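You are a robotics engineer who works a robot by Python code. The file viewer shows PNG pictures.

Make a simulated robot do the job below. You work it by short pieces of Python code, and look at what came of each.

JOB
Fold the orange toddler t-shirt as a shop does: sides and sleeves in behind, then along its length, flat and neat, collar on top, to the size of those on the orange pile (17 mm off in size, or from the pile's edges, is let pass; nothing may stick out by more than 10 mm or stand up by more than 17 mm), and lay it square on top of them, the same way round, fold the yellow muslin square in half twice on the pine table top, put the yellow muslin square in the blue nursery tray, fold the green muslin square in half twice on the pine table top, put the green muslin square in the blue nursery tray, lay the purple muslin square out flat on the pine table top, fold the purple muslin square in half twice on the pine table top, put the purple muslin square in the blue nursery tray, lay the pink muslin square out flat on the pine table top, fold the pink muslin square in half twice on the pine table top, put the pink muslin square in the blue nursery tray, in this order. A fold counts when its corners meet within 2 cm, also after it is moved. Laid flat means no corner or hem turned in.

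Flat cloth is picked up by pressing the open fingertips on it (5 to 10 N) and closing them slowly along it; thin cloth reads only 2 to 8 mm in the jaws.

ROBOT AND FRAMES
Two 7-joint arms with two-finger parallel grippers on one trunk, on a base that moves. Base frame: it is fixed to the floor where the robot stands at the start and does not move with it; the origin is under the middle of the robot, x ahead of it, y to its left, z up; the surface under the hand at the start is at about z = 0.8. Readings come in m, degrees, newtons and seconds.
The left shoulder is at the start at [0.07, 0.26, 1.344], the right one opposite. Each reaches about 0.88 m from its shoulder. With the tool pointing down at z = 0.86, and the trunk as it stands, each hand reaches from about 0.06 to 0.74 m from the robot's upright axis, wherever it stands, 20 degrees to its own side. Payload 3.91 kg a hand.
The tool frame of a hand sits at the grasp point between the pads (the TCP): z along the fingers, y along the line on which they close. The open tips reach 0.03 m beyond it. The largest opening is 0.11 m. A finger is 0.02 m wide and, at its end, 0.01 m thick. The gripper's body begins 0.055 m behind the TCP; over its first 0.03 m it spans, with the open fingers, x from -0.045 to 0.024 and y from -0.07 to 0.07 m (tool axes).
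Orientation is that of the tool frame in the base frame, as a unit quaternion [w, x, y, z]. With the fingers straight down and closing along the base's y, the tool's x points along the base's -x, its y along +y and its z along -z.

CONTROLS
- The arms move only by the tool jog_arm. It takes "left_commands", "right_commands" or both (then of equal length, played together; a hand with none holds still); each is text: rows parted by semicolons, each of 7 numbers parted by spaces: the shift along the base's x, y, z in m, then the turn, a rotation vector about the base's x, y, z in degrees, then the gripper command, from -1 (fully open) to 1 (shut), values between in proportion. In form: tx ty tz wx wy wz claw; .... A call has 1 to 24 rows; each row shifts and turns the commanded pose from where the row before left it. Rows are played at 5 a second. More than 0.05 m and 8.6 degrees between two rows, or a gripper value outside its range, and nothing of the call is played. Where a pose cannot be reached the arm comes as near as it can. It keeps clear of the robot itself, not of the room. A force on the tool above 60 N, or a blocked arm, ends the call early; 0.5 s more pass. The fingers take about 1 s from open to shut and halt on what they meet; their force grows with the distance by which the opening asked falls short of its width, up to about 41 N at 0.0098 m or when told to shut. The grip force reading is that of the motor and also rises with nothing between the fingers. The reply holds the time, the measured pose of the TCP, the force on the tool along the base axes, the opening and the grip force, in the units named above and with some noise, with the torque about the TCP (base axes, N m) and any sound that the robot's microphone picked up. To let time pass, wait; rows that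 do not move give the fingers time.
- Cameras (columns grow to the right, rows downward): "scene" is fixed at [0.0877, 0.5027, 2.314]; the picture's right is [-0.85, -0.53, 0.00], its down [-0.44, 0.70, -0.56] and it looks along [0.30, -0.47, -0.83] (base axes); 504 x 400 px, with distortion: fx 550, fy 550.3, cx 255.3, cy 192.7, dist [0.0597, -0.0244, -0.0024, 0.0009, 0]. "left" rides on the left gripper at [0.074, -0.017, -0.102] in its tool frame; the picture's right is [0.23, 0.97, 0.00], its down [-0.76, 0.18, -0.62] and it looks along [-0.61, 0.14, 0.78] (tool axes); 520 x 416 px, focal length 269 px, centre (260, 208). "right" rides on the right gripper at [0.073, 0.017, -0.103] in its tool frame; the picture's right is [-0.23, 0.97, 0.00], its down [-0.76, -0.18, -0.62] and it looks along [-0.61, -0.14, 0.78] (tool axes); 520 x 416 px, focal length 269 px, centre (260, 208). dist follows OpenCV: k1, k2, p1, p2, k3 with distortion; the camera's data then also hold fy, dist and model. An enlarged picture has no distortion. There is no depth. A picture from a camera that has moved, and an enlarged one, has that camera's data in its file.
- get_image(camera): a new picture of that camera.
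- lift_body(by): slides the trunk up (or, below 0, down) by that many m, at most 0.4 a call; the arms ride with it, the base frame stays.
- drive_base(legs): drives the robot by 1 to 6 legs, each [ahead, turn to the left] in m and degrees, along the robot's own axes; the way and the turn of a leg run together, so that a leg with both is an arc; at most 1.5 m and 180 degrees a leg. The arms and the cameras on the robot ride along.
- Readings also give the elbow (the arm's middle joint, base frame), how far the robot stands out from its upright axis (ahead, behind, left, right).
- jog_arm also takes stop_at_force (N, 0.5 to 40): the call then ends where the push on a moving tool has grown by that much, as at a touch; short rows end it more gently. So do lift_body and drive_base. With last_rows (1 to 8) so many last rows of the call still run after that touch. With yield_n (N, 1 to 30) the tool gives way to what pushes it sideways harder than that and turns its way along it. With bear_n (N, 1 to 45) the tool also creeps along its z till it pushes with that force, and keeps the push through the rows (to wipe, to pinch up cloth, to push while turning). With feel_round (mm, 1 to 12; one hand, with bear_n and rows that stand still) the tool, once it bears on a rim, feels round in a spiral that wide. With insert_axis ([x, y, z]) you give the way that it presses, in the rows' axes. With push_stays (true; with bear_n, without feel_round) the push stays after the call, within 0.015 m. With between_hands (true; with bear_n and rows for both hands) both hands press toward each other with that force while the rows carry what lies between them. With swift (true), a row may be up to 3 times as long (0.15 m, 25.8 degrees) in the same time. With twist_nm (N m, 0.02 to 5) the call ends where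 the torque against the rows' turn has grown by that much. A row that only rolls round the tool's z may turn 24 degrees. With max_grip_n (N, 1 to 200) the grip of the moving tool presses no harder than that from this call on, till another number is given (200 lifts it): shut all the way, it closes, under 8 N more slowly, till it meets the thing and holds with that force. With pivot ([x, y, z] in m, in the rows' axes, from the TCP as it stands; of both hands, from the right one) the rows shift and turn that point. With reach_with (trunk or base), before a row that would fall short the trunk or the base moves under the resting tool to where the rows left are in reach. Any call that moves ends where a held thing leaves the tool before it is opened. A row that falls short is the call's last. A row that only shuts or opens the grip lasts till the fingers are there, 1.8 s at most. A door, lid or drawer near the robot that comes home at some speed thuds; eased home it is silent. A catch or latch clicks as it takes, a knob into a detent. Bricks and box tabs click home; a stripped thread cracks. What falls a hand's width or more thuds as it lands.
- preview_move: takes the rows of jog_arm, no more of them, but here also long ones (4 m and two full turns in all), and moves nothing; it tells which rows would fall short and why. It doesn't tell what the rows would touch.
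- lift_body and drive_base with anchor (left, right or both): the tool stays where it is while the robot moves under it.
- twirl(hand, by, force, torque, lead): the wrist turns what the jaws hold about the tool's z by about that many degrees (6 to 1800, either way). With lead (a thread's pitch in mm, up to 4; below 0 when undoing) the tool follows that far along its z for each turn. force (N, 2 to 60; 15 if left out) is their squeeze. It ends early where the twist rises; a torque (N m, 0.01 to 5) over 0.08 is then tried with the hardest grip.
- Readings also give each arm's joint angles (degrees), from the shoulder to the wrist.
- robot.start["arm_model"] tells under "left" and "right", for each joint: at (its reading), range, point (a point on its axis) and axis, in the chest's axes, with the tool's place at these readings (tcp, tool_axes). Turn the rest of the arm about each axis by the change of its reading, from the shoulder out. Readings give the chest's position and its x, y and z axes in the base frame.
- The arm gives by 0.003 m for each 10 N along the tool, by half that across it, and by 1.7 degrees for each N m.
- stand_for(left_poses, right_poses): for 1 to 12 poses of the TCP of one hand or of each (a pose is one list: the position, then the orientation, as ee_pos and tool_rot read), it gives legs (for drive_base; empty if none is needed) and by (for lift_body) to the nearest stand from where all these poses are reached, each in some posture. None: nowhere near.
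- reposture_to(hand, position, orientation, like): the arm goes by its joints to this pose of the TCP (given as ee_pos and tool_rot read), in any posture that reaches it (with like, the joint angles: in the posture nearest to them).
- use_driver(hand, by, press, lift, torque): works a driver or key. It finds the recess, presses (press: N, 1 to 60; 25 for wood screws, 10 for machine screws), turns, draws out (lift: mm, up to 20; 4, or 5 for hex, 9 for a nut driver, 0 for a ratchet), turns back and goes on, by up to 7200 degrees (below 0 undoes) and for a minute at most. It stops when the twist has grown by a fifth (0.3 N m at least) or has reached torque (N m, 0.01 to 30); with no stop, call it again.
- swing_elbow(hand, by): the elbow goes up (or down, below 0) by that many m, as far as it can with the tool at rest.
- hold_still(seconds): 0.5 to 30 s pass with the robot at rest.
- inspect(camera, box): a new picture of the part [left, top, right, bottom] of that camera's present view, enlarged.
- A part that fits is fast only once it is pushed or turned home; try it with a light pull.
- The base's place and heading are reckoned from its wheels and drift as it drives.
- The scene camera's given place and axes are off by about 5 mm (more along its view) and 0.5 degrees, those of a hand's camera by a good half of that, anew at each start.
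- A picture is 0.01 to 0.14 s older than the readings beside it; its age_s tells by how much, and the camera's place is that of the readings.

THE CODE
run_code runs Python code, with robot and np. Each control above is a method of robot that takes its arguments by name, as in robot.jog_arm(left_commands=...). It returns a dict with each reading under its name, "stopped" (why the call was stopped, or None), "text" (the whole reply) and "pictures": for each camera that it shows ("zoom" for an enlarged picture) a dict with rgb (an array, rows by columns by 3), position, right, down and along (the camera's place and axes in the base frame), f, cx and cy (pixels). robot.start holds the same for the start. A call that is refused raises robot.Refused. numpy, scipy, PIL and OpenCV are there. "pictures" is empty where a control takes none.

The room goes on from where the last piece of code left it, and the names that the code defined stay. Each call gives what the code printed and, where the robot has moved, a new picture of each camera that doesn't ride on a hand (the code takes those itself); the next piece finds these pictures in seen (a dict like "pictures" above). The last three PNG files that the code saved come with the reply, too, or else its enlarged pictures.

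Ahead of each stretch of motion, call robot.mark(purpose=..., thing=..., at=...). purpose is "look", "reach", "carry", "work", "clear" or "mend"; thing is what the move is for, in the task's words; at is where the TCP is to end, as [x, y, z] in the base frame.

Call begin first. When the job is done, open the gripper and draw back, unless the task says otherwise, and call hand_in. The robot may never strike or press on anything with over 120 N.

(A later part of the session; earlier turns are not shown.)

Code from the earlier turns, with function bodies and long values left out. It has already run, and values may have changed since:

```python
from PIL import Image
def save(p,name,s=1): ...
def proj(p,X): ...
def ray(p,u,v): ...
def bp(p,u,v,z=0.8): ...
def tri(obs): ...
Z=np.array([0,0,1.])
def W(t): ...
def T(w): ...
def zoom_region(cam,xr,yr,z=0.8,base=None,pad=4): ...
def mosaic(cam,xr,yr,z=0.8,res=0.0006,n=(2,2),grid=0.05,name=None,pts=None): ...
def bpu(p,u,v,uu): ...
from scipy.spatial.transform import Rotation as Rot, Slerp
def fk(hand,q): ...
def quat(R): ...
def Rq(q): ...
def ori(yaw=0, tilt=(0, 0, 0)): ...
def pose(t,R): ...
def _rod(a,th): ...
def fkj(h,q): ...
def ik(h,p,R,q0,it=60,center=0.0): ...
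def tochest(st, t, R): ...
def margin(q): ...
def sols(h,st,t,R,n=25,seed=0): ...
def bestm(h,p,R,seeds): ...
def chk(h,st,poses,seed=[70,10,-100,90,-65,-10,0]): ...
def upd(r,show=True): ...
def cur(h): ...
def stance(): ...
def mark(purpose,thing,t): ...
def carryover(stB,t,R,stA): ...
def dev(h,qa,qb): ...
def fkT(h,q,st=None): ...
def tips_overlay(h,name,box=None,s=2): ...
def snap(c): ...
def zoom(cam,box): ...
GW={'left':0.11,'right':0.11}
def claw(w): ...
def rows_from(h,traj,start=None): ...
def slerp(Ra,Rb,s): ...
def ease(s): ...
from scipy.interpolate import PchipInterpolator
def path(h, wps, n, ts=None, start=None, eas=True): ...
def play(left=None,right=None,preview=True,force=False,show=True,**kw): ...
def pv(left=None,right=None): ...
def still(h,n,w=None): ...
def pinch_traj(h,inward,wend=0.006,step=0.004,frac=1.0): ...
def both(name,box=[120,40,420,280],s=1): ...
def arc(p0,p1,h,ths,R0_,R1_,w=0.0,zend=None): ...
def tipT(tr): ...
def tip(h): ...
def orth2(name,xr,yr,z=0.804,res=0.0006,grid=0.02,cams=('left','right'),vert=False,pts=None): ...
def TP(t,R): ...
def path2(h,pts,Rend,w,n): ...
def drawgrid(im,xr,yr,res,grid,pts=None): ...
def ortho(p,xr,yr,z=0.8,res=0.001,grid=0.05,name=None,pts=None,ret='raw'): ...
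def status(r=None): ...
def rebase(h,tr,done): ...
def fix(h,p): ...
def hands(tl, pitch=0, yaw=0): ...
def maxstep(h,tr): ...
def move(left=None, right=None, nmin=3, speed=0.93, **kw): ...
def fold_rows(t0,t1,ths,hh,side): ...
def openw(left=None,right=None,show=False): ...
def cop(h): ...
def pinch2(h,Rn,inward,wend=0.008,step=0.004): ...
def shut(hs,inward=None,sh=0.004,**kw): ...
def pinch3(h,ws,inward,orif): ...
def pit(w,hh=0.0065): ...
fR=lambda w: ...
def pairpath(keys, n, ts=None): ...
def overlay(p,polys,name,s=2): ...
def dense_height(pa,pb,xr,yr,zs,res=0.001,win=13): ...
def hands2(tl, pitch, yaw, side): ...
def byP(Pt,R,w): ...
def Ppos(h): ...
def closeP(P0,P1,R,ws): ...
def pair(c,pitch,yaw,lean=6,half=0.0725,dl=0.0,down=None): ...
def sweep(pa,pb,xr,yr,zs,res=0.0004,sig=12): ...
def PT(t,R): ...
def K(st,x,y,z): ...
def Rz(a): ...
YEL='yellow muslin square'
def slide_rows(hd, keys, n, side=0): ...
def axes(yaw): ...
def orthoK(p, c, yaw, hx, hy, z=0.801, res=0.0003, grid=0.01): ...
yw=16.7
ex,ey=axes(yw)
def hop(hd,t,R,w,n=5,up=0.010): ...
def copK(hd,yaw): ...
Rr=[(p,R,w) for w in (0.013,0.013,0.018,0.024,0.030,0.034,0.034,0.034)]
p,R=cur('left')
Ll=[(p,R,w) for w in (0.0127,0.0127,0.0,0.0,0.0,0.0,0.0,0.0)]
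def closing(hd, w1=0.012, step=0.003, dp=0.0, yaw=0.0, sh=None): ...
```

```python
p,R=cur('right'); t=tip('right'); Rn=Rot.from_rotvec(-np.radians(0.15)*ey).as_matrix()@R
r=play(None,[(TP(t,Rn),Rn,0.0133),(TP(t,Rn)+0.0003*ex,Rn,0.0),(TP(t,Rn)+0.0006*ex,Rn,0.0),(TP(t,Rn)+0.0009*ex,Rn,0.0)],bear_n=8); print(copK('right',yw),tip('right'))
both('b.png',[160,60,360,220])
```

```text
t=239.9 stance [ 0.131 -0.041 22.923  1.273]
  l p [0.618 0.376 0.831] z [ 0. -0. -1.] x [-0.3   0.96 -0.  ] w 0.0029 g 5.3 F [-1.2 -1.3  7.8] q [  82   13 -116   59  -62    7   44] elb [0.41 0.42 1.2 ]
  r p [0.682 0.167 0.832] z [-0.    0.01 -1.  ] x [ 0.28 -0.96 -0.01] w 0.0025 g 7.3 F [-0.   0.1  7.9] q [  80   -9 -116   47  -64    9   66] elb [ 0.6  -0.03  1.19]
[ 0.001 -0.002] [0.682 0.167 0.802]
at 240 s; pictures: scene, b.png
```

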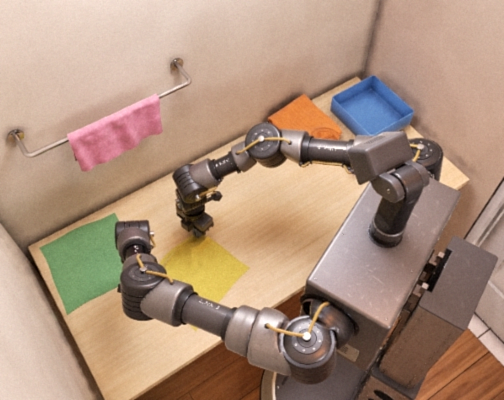

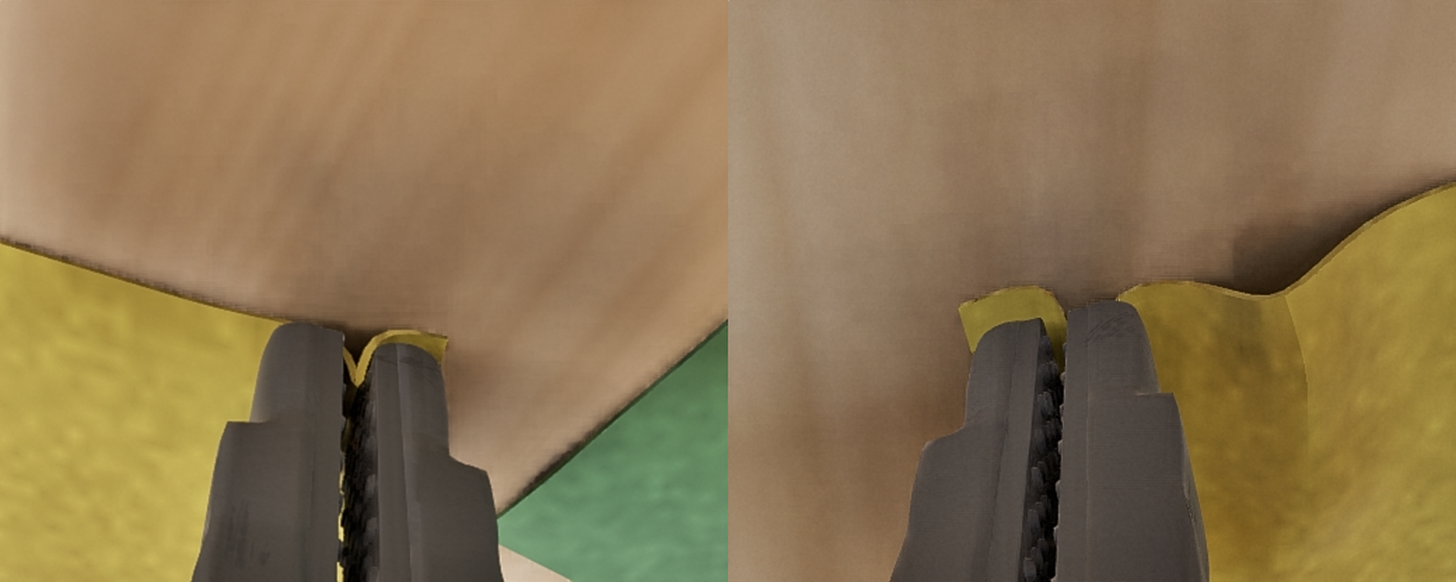

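```python
st=stance()
def toK(t,st=None):
    st=st or stance(); a,b=axes(st[2]); d=np.array(t)-np.array([st[0],st[1],0]); return np.round([d@a,d@b,t[2]],4)
print(toK(tip('left')),toK(tip('right')))
tl0,tr0=tip('left'),tip('right'); half=np.linalg.norm((tl0-tr0)[:2])/2; print(half)
yw2=18.5; ex2,ey2=axes(yw2); c=K(st,0.630,0.052,0.815)
RL,RR=hands2(0,3,yw2,0),hands2(0,3,yw2,1)
mark('work',YEL,c)
r=move(left=([TP(tl0+Z*0.008+0.004*ex,RL),TP(c+half*ey2,RL)],RL,0),right=([TP(tr0+Z*0.008+0.006*ex,RR),TP(c-half*ey2,RR)],RR,0),nmin=6)
both('b.png',[160,60,360,220])
mosaic('scene',(0.34,0.80),(0.0,0.45),z=0.801,res=0.0006,n=(2,2),grid=0.05,name='m.png')
pl,pr=snap('left'),snap('right')
Image.fromarray(np.hstack([pl['rgb'],pr['rgb']])).resize((1560,624),Image.LANCZOS).save('a.png')
```

```text
[0.611 0.194 0.801] [ 0.588 -0.023  0.802]
0.10883989299645397
t=241.5 stance [ 0.133 -0.04  22.923  1.273]
  l p [0.656 0.356 0.841] z [ 0.04  0.02 -1.  ] x [-0.32  0.95  0.  ] w 0.0029 g 4.9 F [ 0.   0.  -0.1] q [  82    7 -116   52  -62    8   44] elb [0.43 0.39 1.2 ]
  r p [0.726 0.149 0.84 ] z [ 0.05  0.01 -1.  ] x [ 0.32 -0.95  0.01] w 0.0023 g 5.3 F [ 0.1 -0.1 -0.4] q [  81   -7 -118   44  -63   10   60] elb [ 0.61 -0.05  1.2 ]
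at 242 s; pictures: scene, b.png, m.png, a.png
```

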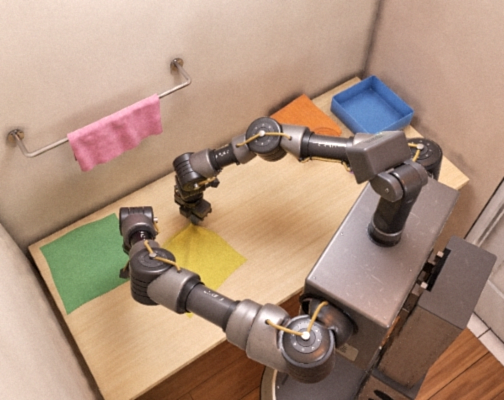

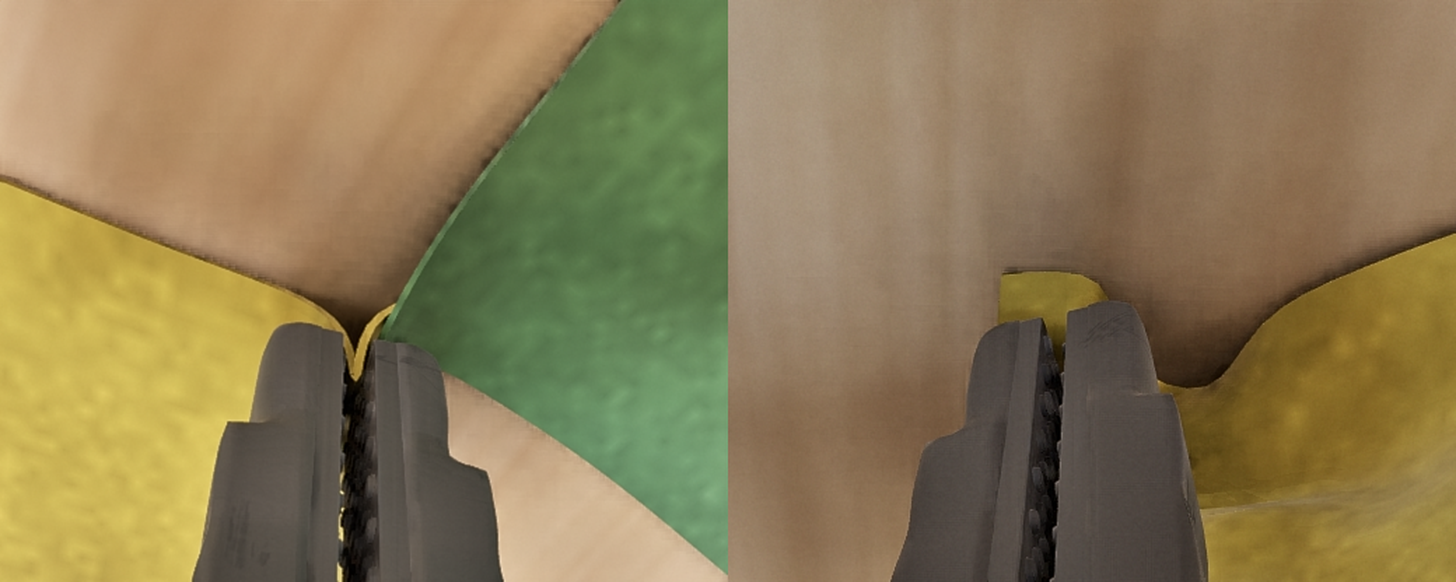

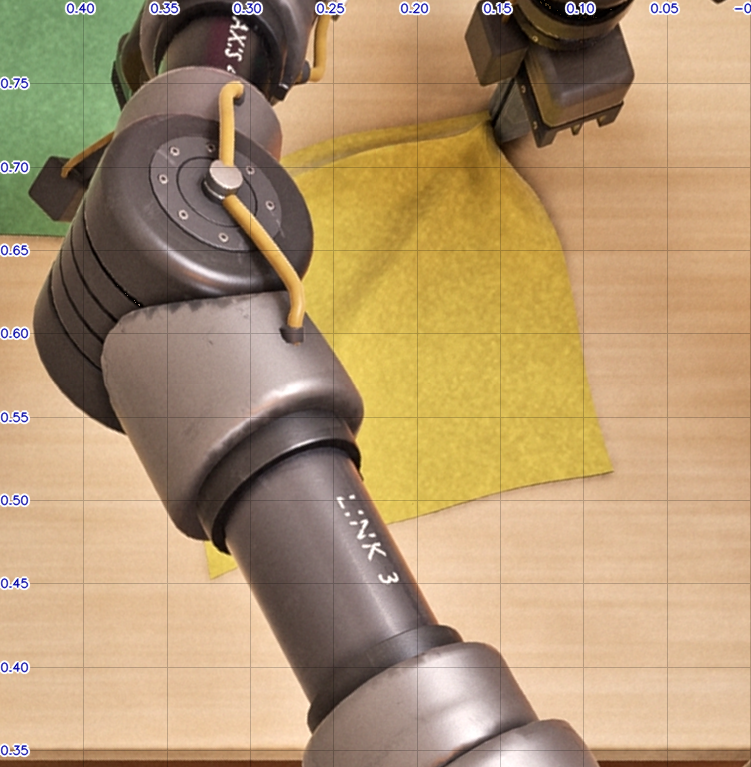

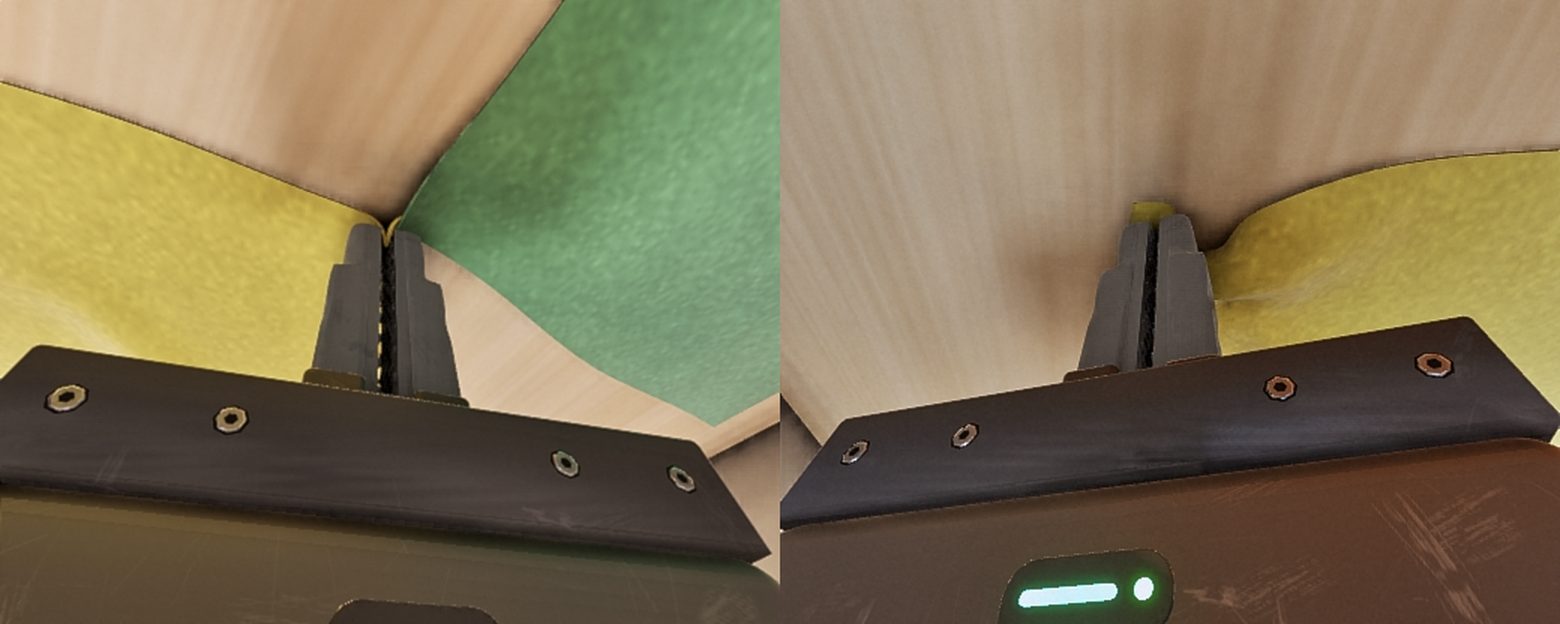

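```python
status(); print(tip('left'),tip('right'),GW)
both('b.png',[200,100,320,196])
zs=zoom('scene',[120,205,260,335]); save(zs,'s.png',2)
```

```text
t=241.5 stance [ 0.133 -0.04  22.923  1.273]
  l p [0.656 0.356 0.841] z [ 0.04  0.02 -1.  ] x [-0.32  0.95  0.  ] w 0.0029 g 4.9 F [ 0.   0.  -0.1] q [  82    7 -116   52  -62    8   44] elb [0.43 0.39 1.2 ]
  r p [0.726 0.149 0.84 ] z [ 0.05  0.01 -1.  ] x [ 0.32 -0.95  0.01] w 0.0023 g 5.3 F [ 0.1 -0.1 -0.4] q [  81   -7 -118   44  -63   10   60] elb [ 0.61 -0.05  1.2 ]
[0.657 0.356 0.811] [0.727 0.149 0.81 ] {'left': np.float64(0.0), 'right': np.float64(0.0)}
at 242 s; pictures: b.png, s.png
```

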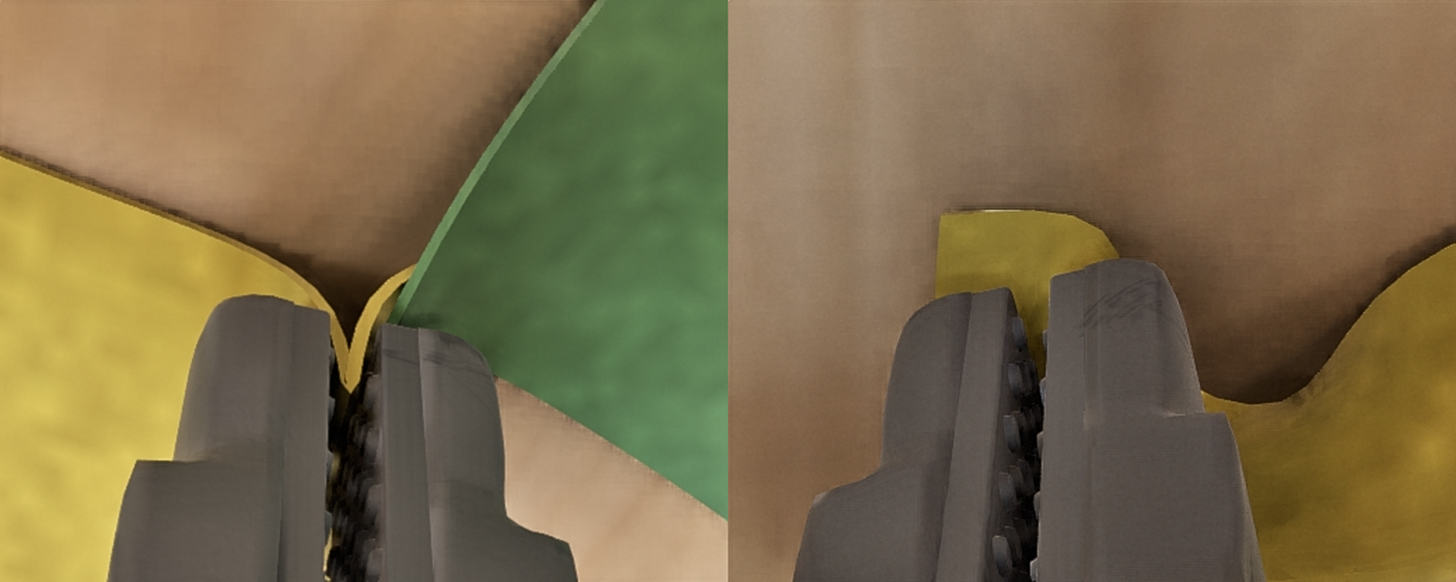

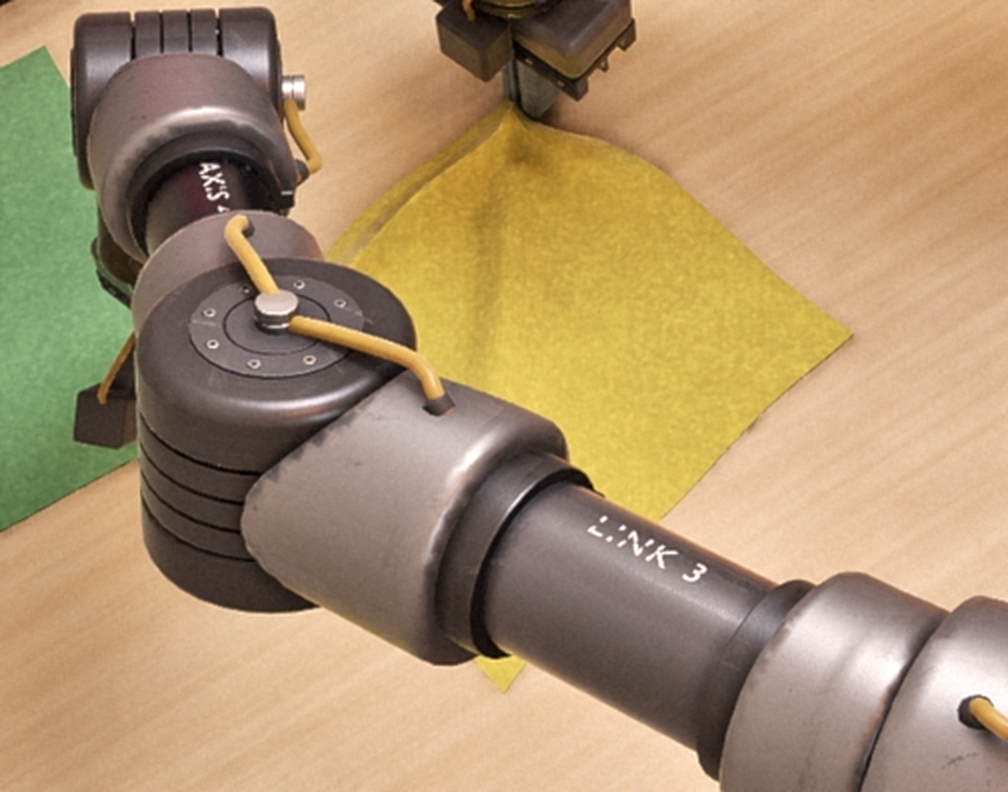

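```python
NR=np.array([0.519,0.087,0]); NL=np.array([0.455,0.329,0]); yw=14.8; ex,ey=axes(yw)
def foldarc(hd,t1,R1,hh,ths,w=0.0):
    t0=tip(hd); R0_=cur(hd)[1]
    return [(TP(t,R),R,w) for t,R,_ in arc(t0,t1,hh,ths,R0_,R1)]
eL=NL+0.038*ex-0.012*ey+Z*0.810; eR=NR+0.030*ex+0.019*ey+Z*0.810
RL,RR=hands2(0,30,yw,0),hands2(0,30,yw,1)
n=12; ths=[160*ease(i/n) for i in range(1,n+1)]
L=foldarc('left',eL,RL,0.068,ths); R_=foldarc('right',eR,RR,0.074,ths)
print(maxstep('left',L),maxstep('right',R_))
mark('work',YEL,(eL+eR)/2+Z*0.025)
r=play(L,R_)
pl,pr=snap('left'),snap('right')
Image.fromarray(np.hstack([pl['rgb'],pr['rgb']])).resize((1560,624),Image.LANCZOS).save('a.png')
Image.fromarray(np.hstack([orthoK(pl,NL,yw,(-0.04,0.14),(-0.10,0.05),res=0.00025),orthoK(pr,NR,yw,(-0.04,0.14),(-0.05,0.10),res=0.00025)])).save('o.png')
print(tip('left'),tip('right'))
```

```text
0.5300896031515636 0.5981307766874712
t=244.5 stance [ 0.133 -0.04  22.923  1.272]
  l p [0.486 0.325 0.861] z [ 0.44  0.12 -0.89] x [-0.26  0.96  0.  ] w 0.0029 g 5.5 F [0.1 0.  0. ] q [  80   32 -116  120  -58  -49   72] elb [0.33 0.52 1.2 ]
  r p [0.535 0.111 0.863] z [ 0.44  0.12 -0.89] x [ 0.27 -0.96  0.  ] w 0.0021 g 5.0 F [ 0.2 -0.2 -0.3] q [  86  -12 -125  107  -76  -35  131] elb [ 0.59 -0.01  1.23]
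[0.499 0.329 0.834] [0.548 0.115 0.836]
at 244 s; pictures: scene, a.png, o.png
```

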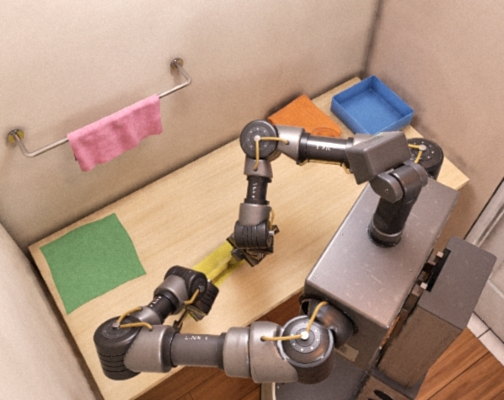

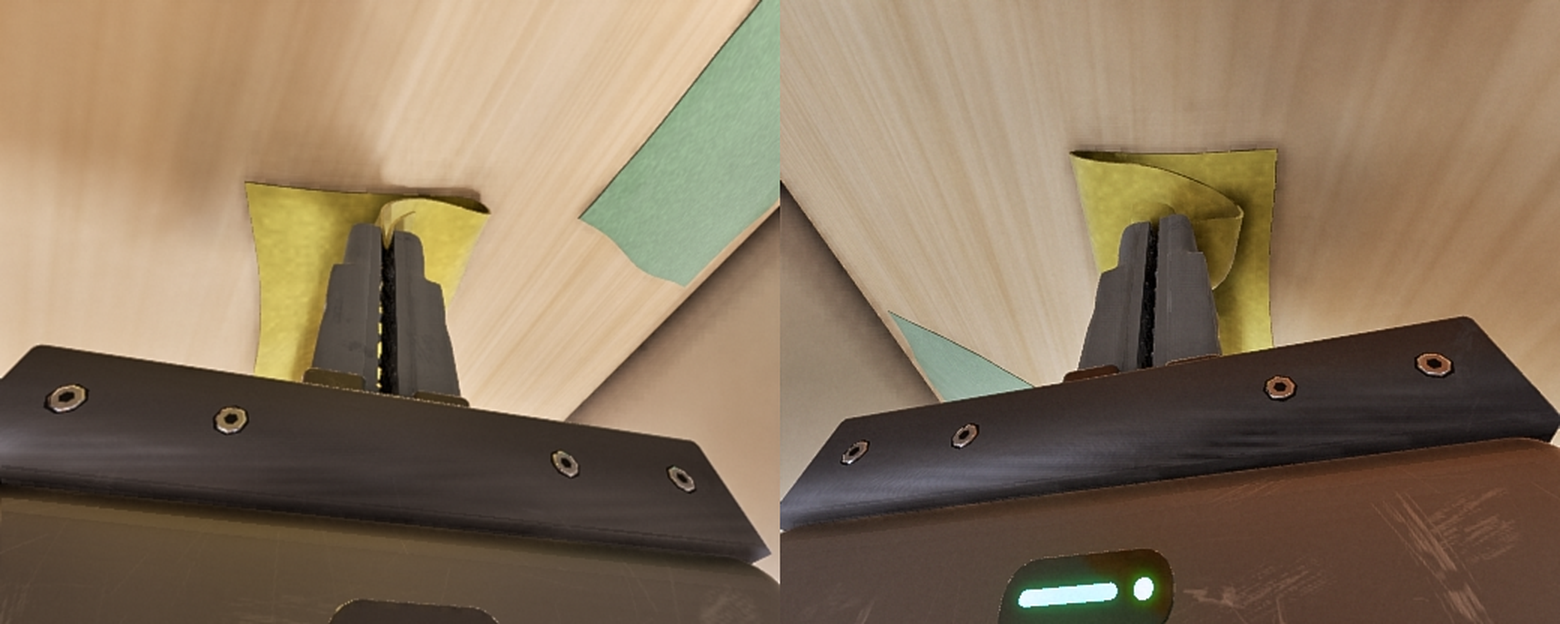

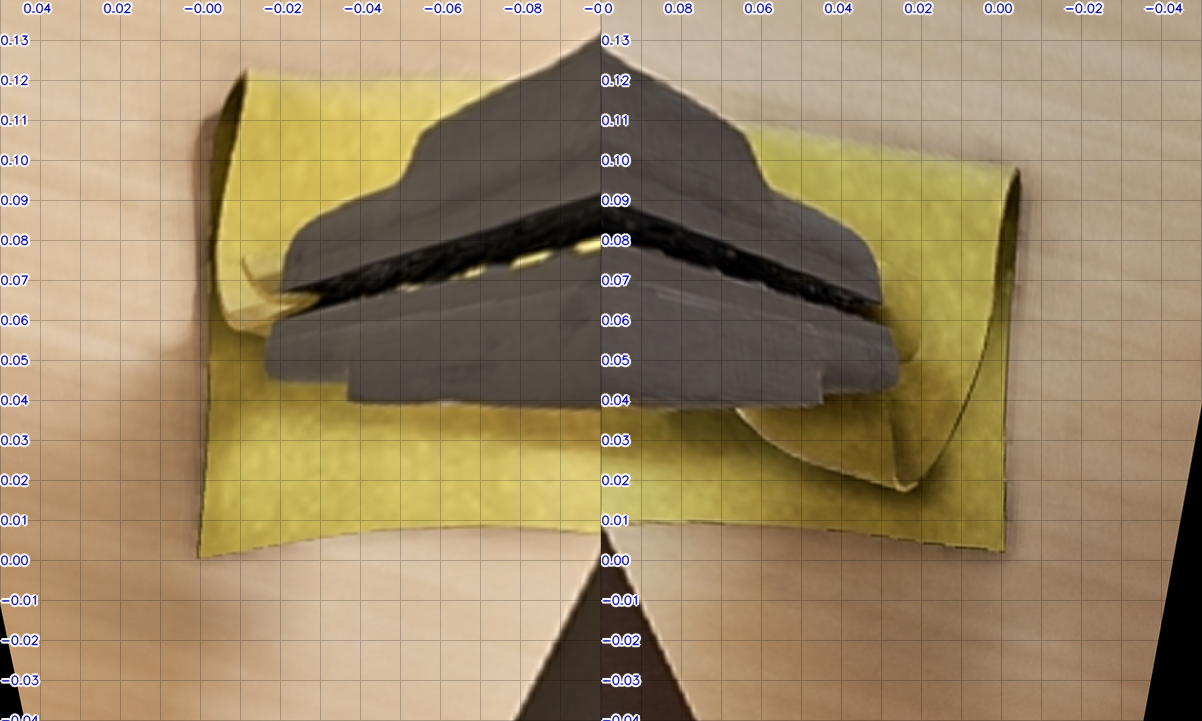

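```python
zl=zoom('left',[200,100,340,212]); zr=zoom('right',[185,85,340,209])
save(zl,'a.png',2); save(zr,'b.png',2)
zs=zoom('scene',[165,225,285,335]); save(zs,'s.png',2)
```

```text
at 244 s; pictures: a.png, b.png, s.png
```

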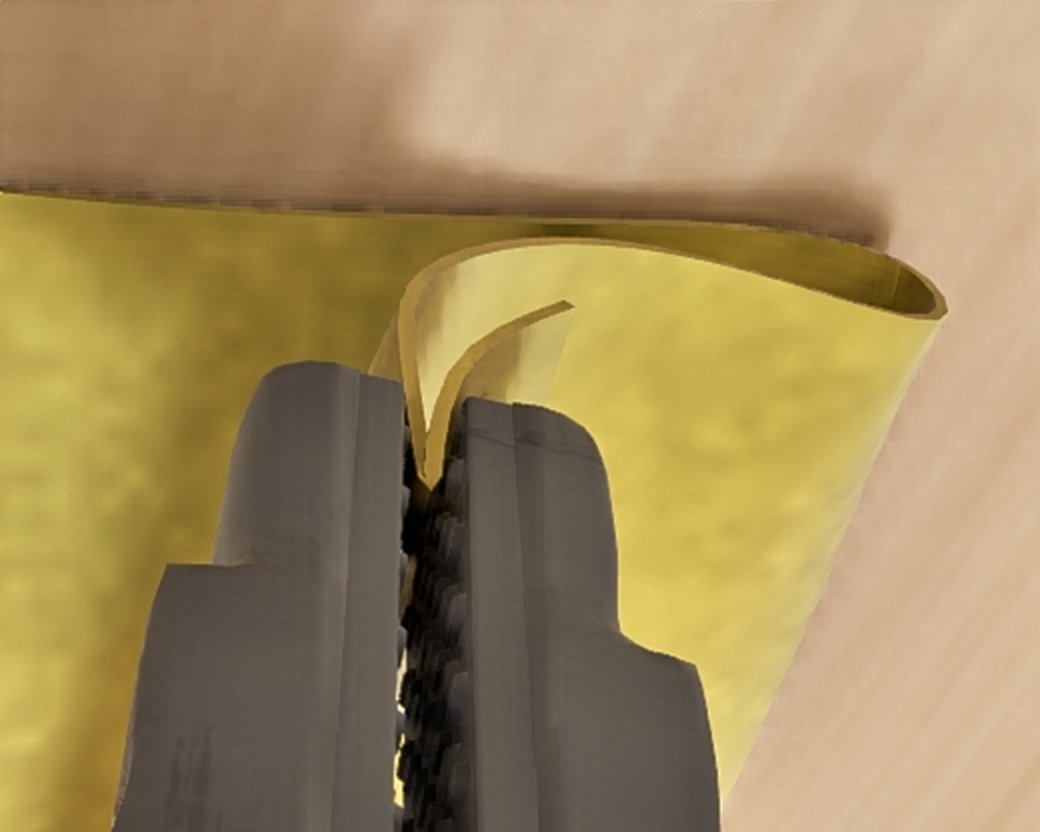

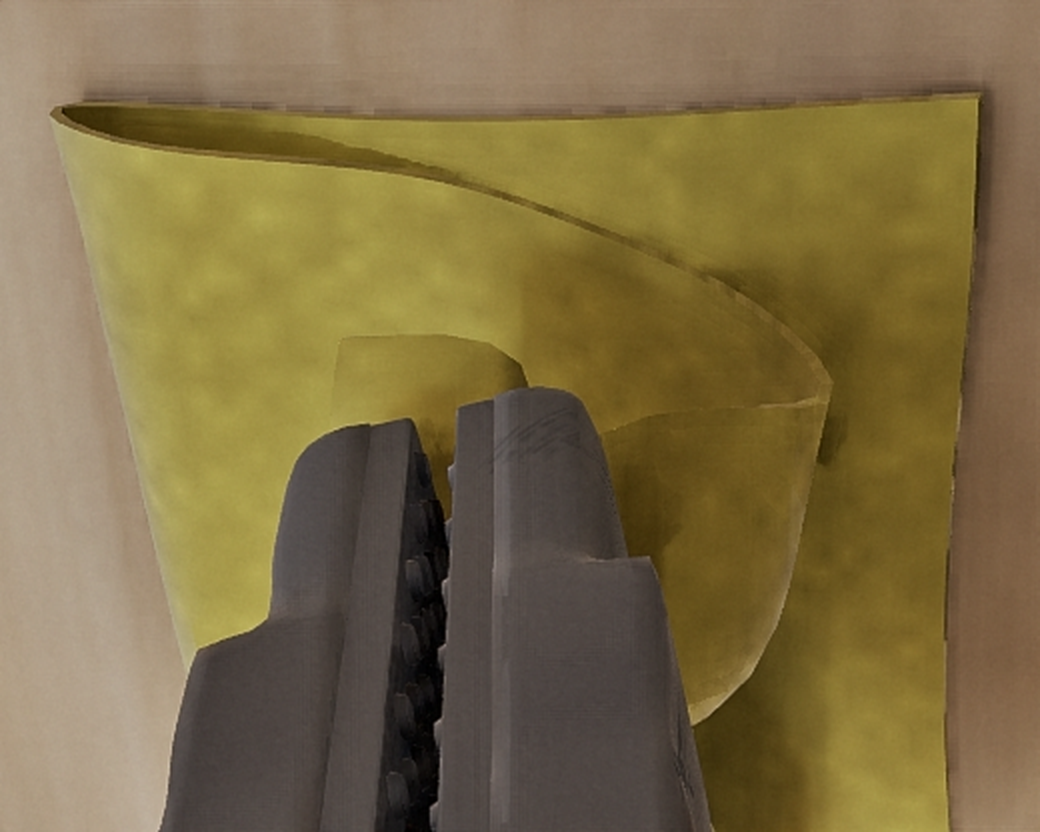

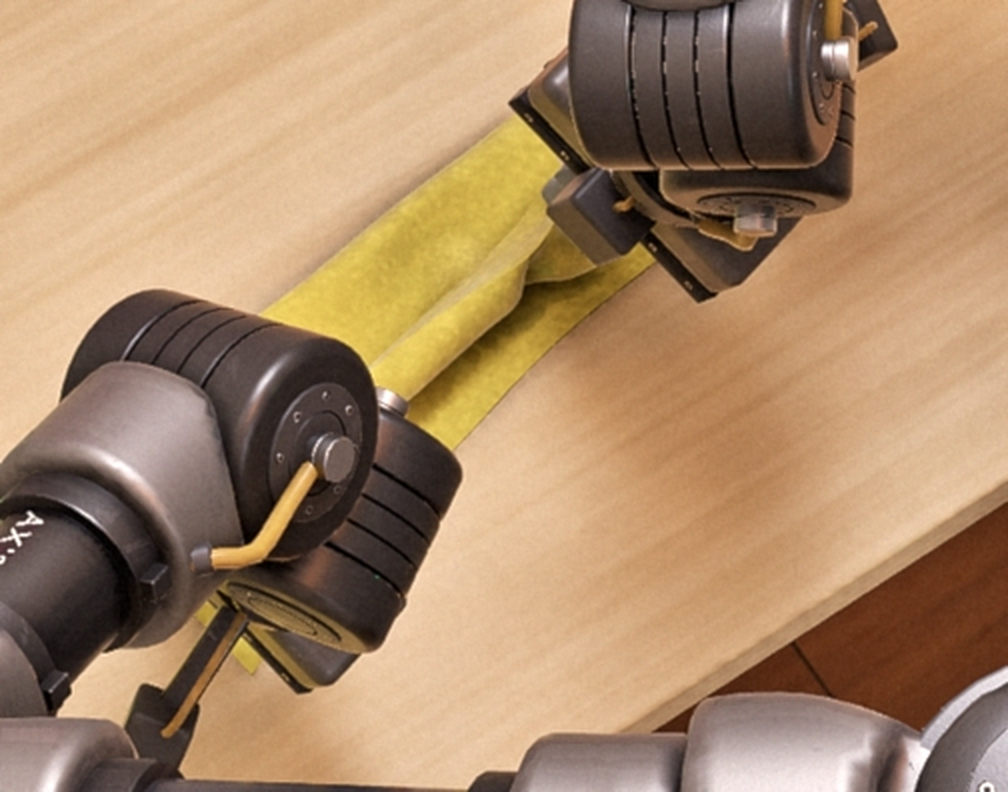

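```python
def pairT(c,yaw,pitch,half,lean=0,dz=0.0,w=0.0):
    a,b=axes(yaw); RL,RR=hands2(lean,pitch,yaw,0),hands2(lean,pitch,yaw,1); c=np.array(c,float)
    return (TP(c+b*half+Z*dz,RL),RL,w),(TP(c-b*half-Z*dz,RR),RR,w)
def pairgo(keys,n=None,ts=None,speed=0.8,w=0.0,eas=True):
    # keys: (u,v,z,yaw,pitch,half,lean,dz)
    Kk=np.array(keys,float)
    if ts is None:
        dd=np.maximum(np.linalg.norm(np.diff(Kk[:,:3],axis=0),axis=1),np.abs(np.diff(Kk[:,3:5],axis=0)).max(1)*0.004)+1e-4; ts=np.r_[0,np.cumsum(dd)/dd.sum()]
    f=PchipInterpolator(ts,Kk)
    for m in ([n] if n else range(3,70)):
        LR=[pairT(k[:3],*k[3:],w=w) for k in (f(ease(i/m) if eas else i/m) for i in range(1,m+1))]
        L,R_=[x[0] for x in LR],[x[1] for x in LR]
        if max(maxstep('left',L),maxstep('right',R_))<speed: break
    return L,R_
def pairnow():
    a,b=tip('left'),tip('right'); d=a-b; yaw=np.degrees(np.arctan2(-d[0],d[1])); e1,e2=axes(yaw)
    zl_,zr_=cur('left')[1][:,2],cur('right')[1][:,2]; zm=(zl_+zr_)/2
    return [*((a+b)/2),yaw,np.degrees(np.arctan2(zm@e1,-zm[2])),np.linalg.norm(d[:2])/2,np.degrees(np.arcsin((zr_-zl_)@e2/2)),d[2]/2]
k0=pairnow(); print(np.round(k0,3))
st=stance(); yA=st[2]+38; dA,sA=axes(yA); cA=K(st,0.505,0.0,0)
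top=cA+0.07*dA
keys=[k0,(0.565,0.228,0.93,22,12,0.1095,0,0),(0.605,0.222,1.015,42,3,0.1095,0,0),(top[0],top[1],1.05,yA,0,0.1095,0,0)]
L,R_=pairgo(keys,speed=0.7); print(len(L))
mark('mend',YEL,(top[0],top[1],1.05))
r=play(L,R_)
if r:
    pl,pr=snap('left'),snap('right')
    Image.fromarray(np.hstack([pl['rgb'],pr['rgb']])).resize((1560,624),Image.LANCZOS).save('a.png')
    zs=zoom('scene',[120,170,300,320]); save(zs,'s.png',2)
```

```text
[ 0.524  0.222  0.835 12.916 27.083  0.11   0.022 -0.001]
16
t=248.1 stance [ 0.133 -0.04  22.923  1.273]
  l p [0.537 0.271 1.079] z [-0.   -0.01 -1.  ] x [-0.87  0.49 -0.  ] w 0.0029 g 5.6 F [ 0.3  0.  -0.3] q [ 115   17 -113  108  -68   18  127] elb [0.38 0.44 1.42]
  r p [0.728 0.164 1.08 ] z [-0. -0. -1.] x [ 0.87 -0.49  0.  ] w 0.0021 g 5.7 F [-0.1 -0.  -0.5] q [ 110   -7 -125   57  -69   36   27] elb [ 0.6  -0.05  1.38]
at 249 s; pictures: scene, a.png, s.png
```

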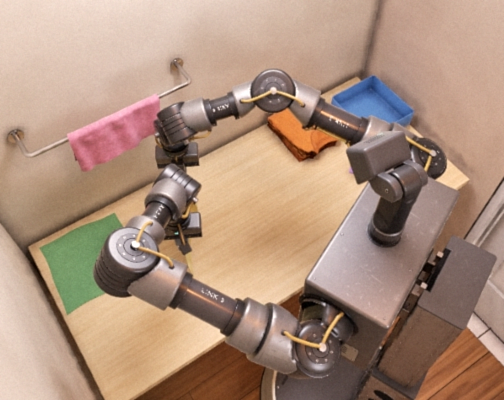

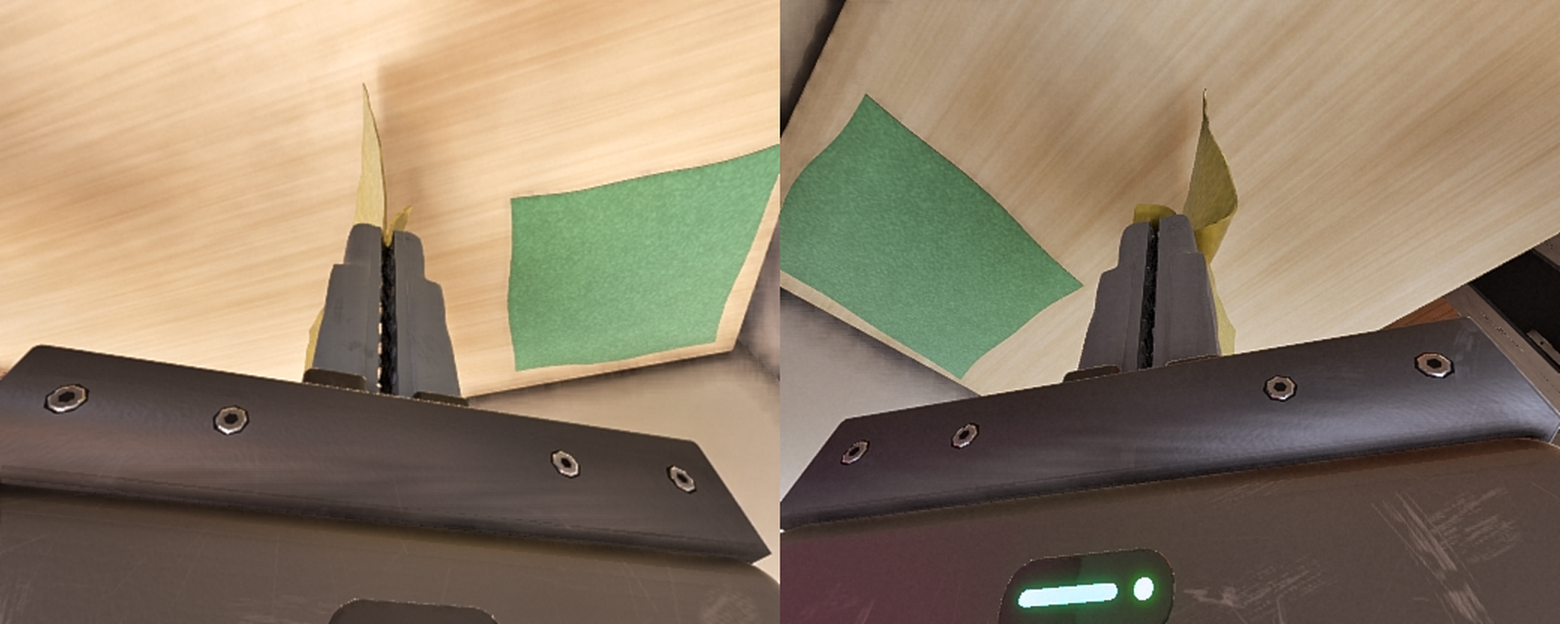

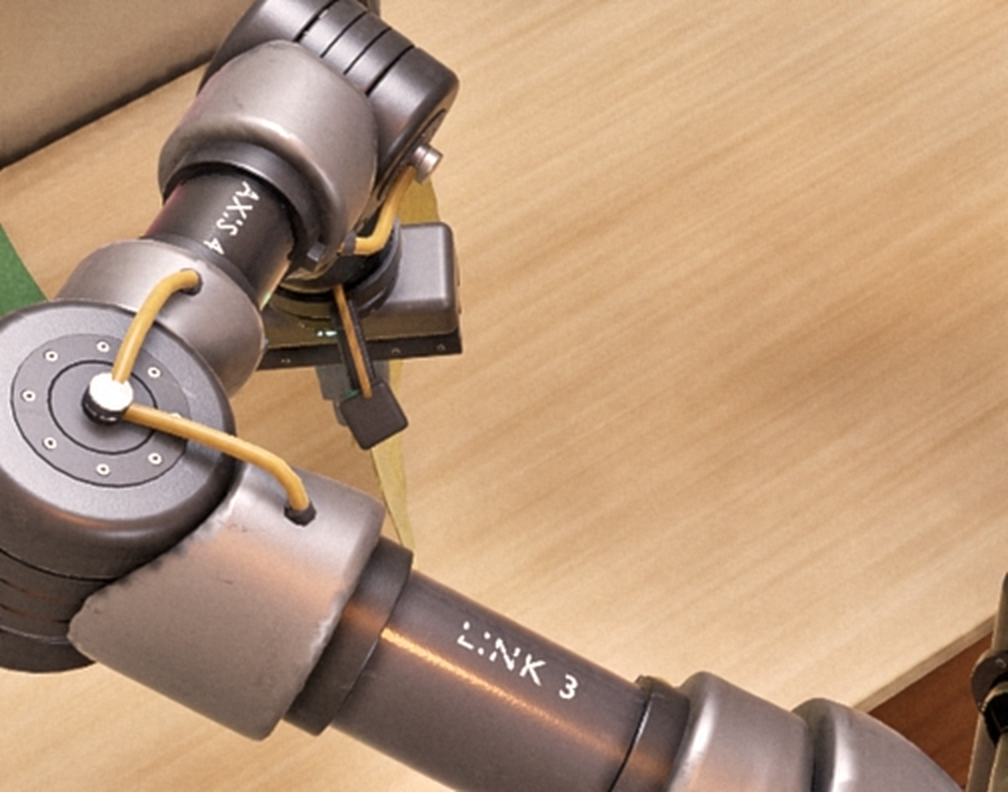

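```python
def kk(c,d,s,z,yaw,pitch=0,half=0.1095,lean=0,dz=0): 
    p=c+s*d; return (p[0],p[1],z,yaw,pitch,half,lean,dz)
k0=pairnow()
L1,R1=pairgo([k0,kk(cA,dA,0.052,1.015,yA),kk(cA,dA,-0.03,0.94,yA),kk(cA,dA,-0.082,0.888,yA)],n=11)
L2,R2=pairgo([kk(cA,dA,-0.082,0.888,yA),kk(cA,dA,-0.035,0.875,yA,-3),kk(cA,dA,0.0,0.842,yA,-6)],n=7)
L,R_=L1+L2,R1+R2
print(maxstep('left',L),maxstep('right',R_))
mark('work',YEL,cA+Z*0.842)
r=play(L,R_)
if r:
    pl,pr=snap('left'),snap('right')
    Image.fromarray(np.hstack([pl['rgb'],pr['rgb']])).resize((1560,624),Image.LANCZOS).save('a.png')
    Image.fromarray(np.hstack([orthoK(pl,cA,yA,(-0.10,0.10),(0.02,0.17),res=0.00025),orthoK(pr,cA,yA,(-0.10,0.10),(-0.17,-0.02),res=0.00025)])).save('o.png')
    print(np.round(pairnow(),3))
```

```text
0.5508987275182221 0.5508987275182217
t=253.1 stance [ 0.133 -0.04  22.923  1.273]
  l p [0.504 0.213 0.872] z [-0.05 -0.09 -1.  ] x [-0.88  0.48 -0.  ] w 0.0029 g 5.5 F [ 0.3 -0.2 -0.1] q [  90   11 -121  103  -56   -2  128] elb [0.42 0.42 1.26]
  r p [0.695 0.107 0.872] z [-0.05 -0.09 -0.99] x [ 0.87 -0.49  0.  ] w 0.0021 g 5.5 F [ 0.1 -0.3 -0.4] q [  90   -3 -128   63  -60   19   32] elb [ 0.63 -0.07  1.25]
[ 0.598  0.157  0.842 61.068 -5.666  0.109  0.033 -0.   ]
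at 253 s; pictures: scene, a.png, o.png
```

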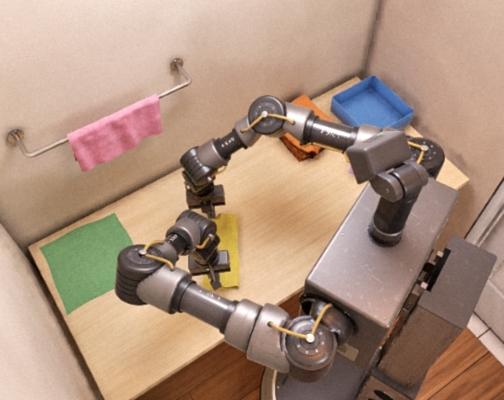

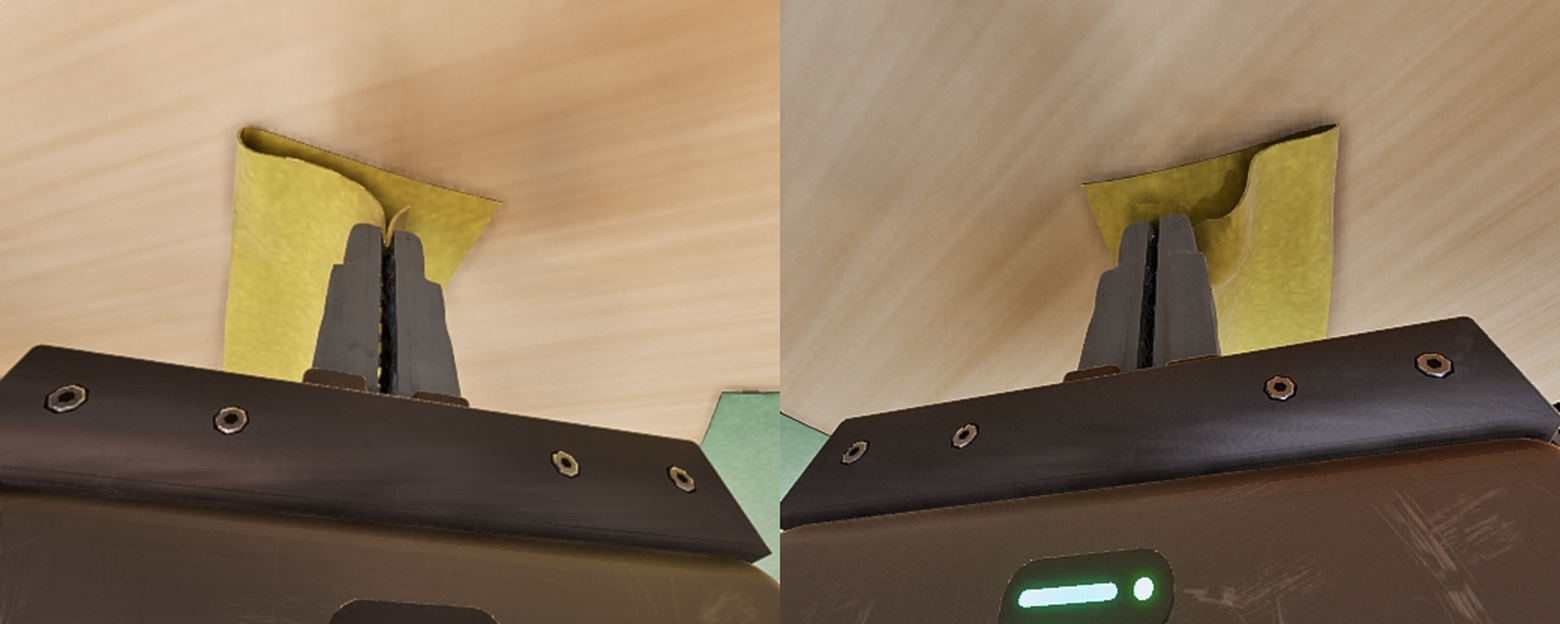

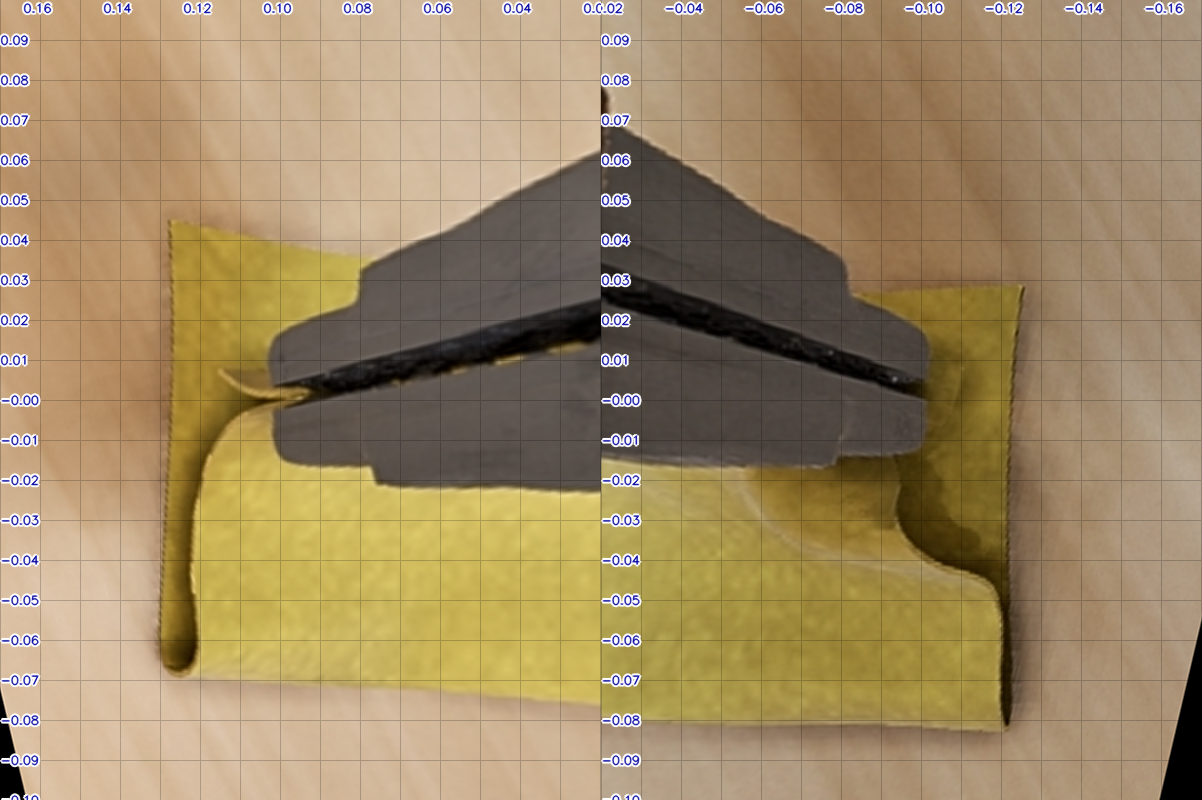

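```python
k0=pairnow(); c2=cA+0.004*sA
L1,R1=pairgo([k0,kk(c2,dA,-0.045,0.876,yA,-2),kk(c2,dA,-0.085,0.880,yA-1,0),kk(c2,dA,-0.107,0.868,yA-2,0)],n=7)
L2,R2=pairgo([kk(c2,dA,-0.107,0.868,yA-2,0),kk(c2,dA,-0.062,0.864,yA-2,0),kk(c2,dA,-0.022,0.838,yA-2.5,0),kk(c2,dA,-0.002,0.813,yA-2.8,0)],n=8)
L,R_=L1+L2,R1+R2
mark('work',YEL,cA+Z*0.813)
r=play(L,R_)
pl,pr=snap('left'),snap('right')
both('a.png',[130,60,390,268])
Image.fromarray(np.hstack([orthoK(pl,cA,yA,(-0.11,0.08),(0.02,0.17),res=0.00025),orthoK(pr,cA,yA,(-0.11,0.08),(-0.17,-0.02),res=0.00025)])).save('o.png')
print(np.round(pairnow(),3))
```

```text
t=256.6 stance [ 0.133 -0.04  22.923  1.273]
  l p [0.501 0.215 0.844] z [-0.01 -0.   -1.  ] x [-0.85  0.53  0.  ] w 0.0029 g 5.0 F [-0.  -0.4  2.3] q [  88    8 -124  102  -56   -8  127] elb [0.43 0.4  1.24]
  r p [0.687 0.099 0.843] z [-0.  0. -1.] x [ 0.85 -0.53 -0.  ] w 0.0021 g 6.1 F [-0.3 -0.1  0.1] q [  86    3 -123   70  -57    7   35] elb [ 0.64 -0.1   1.23]
[ 0.594  0.157  0.813 58.066 -0.185  0.109  0.03   0.001]
at 257 s; pictures: scene, a.png, o.png
```

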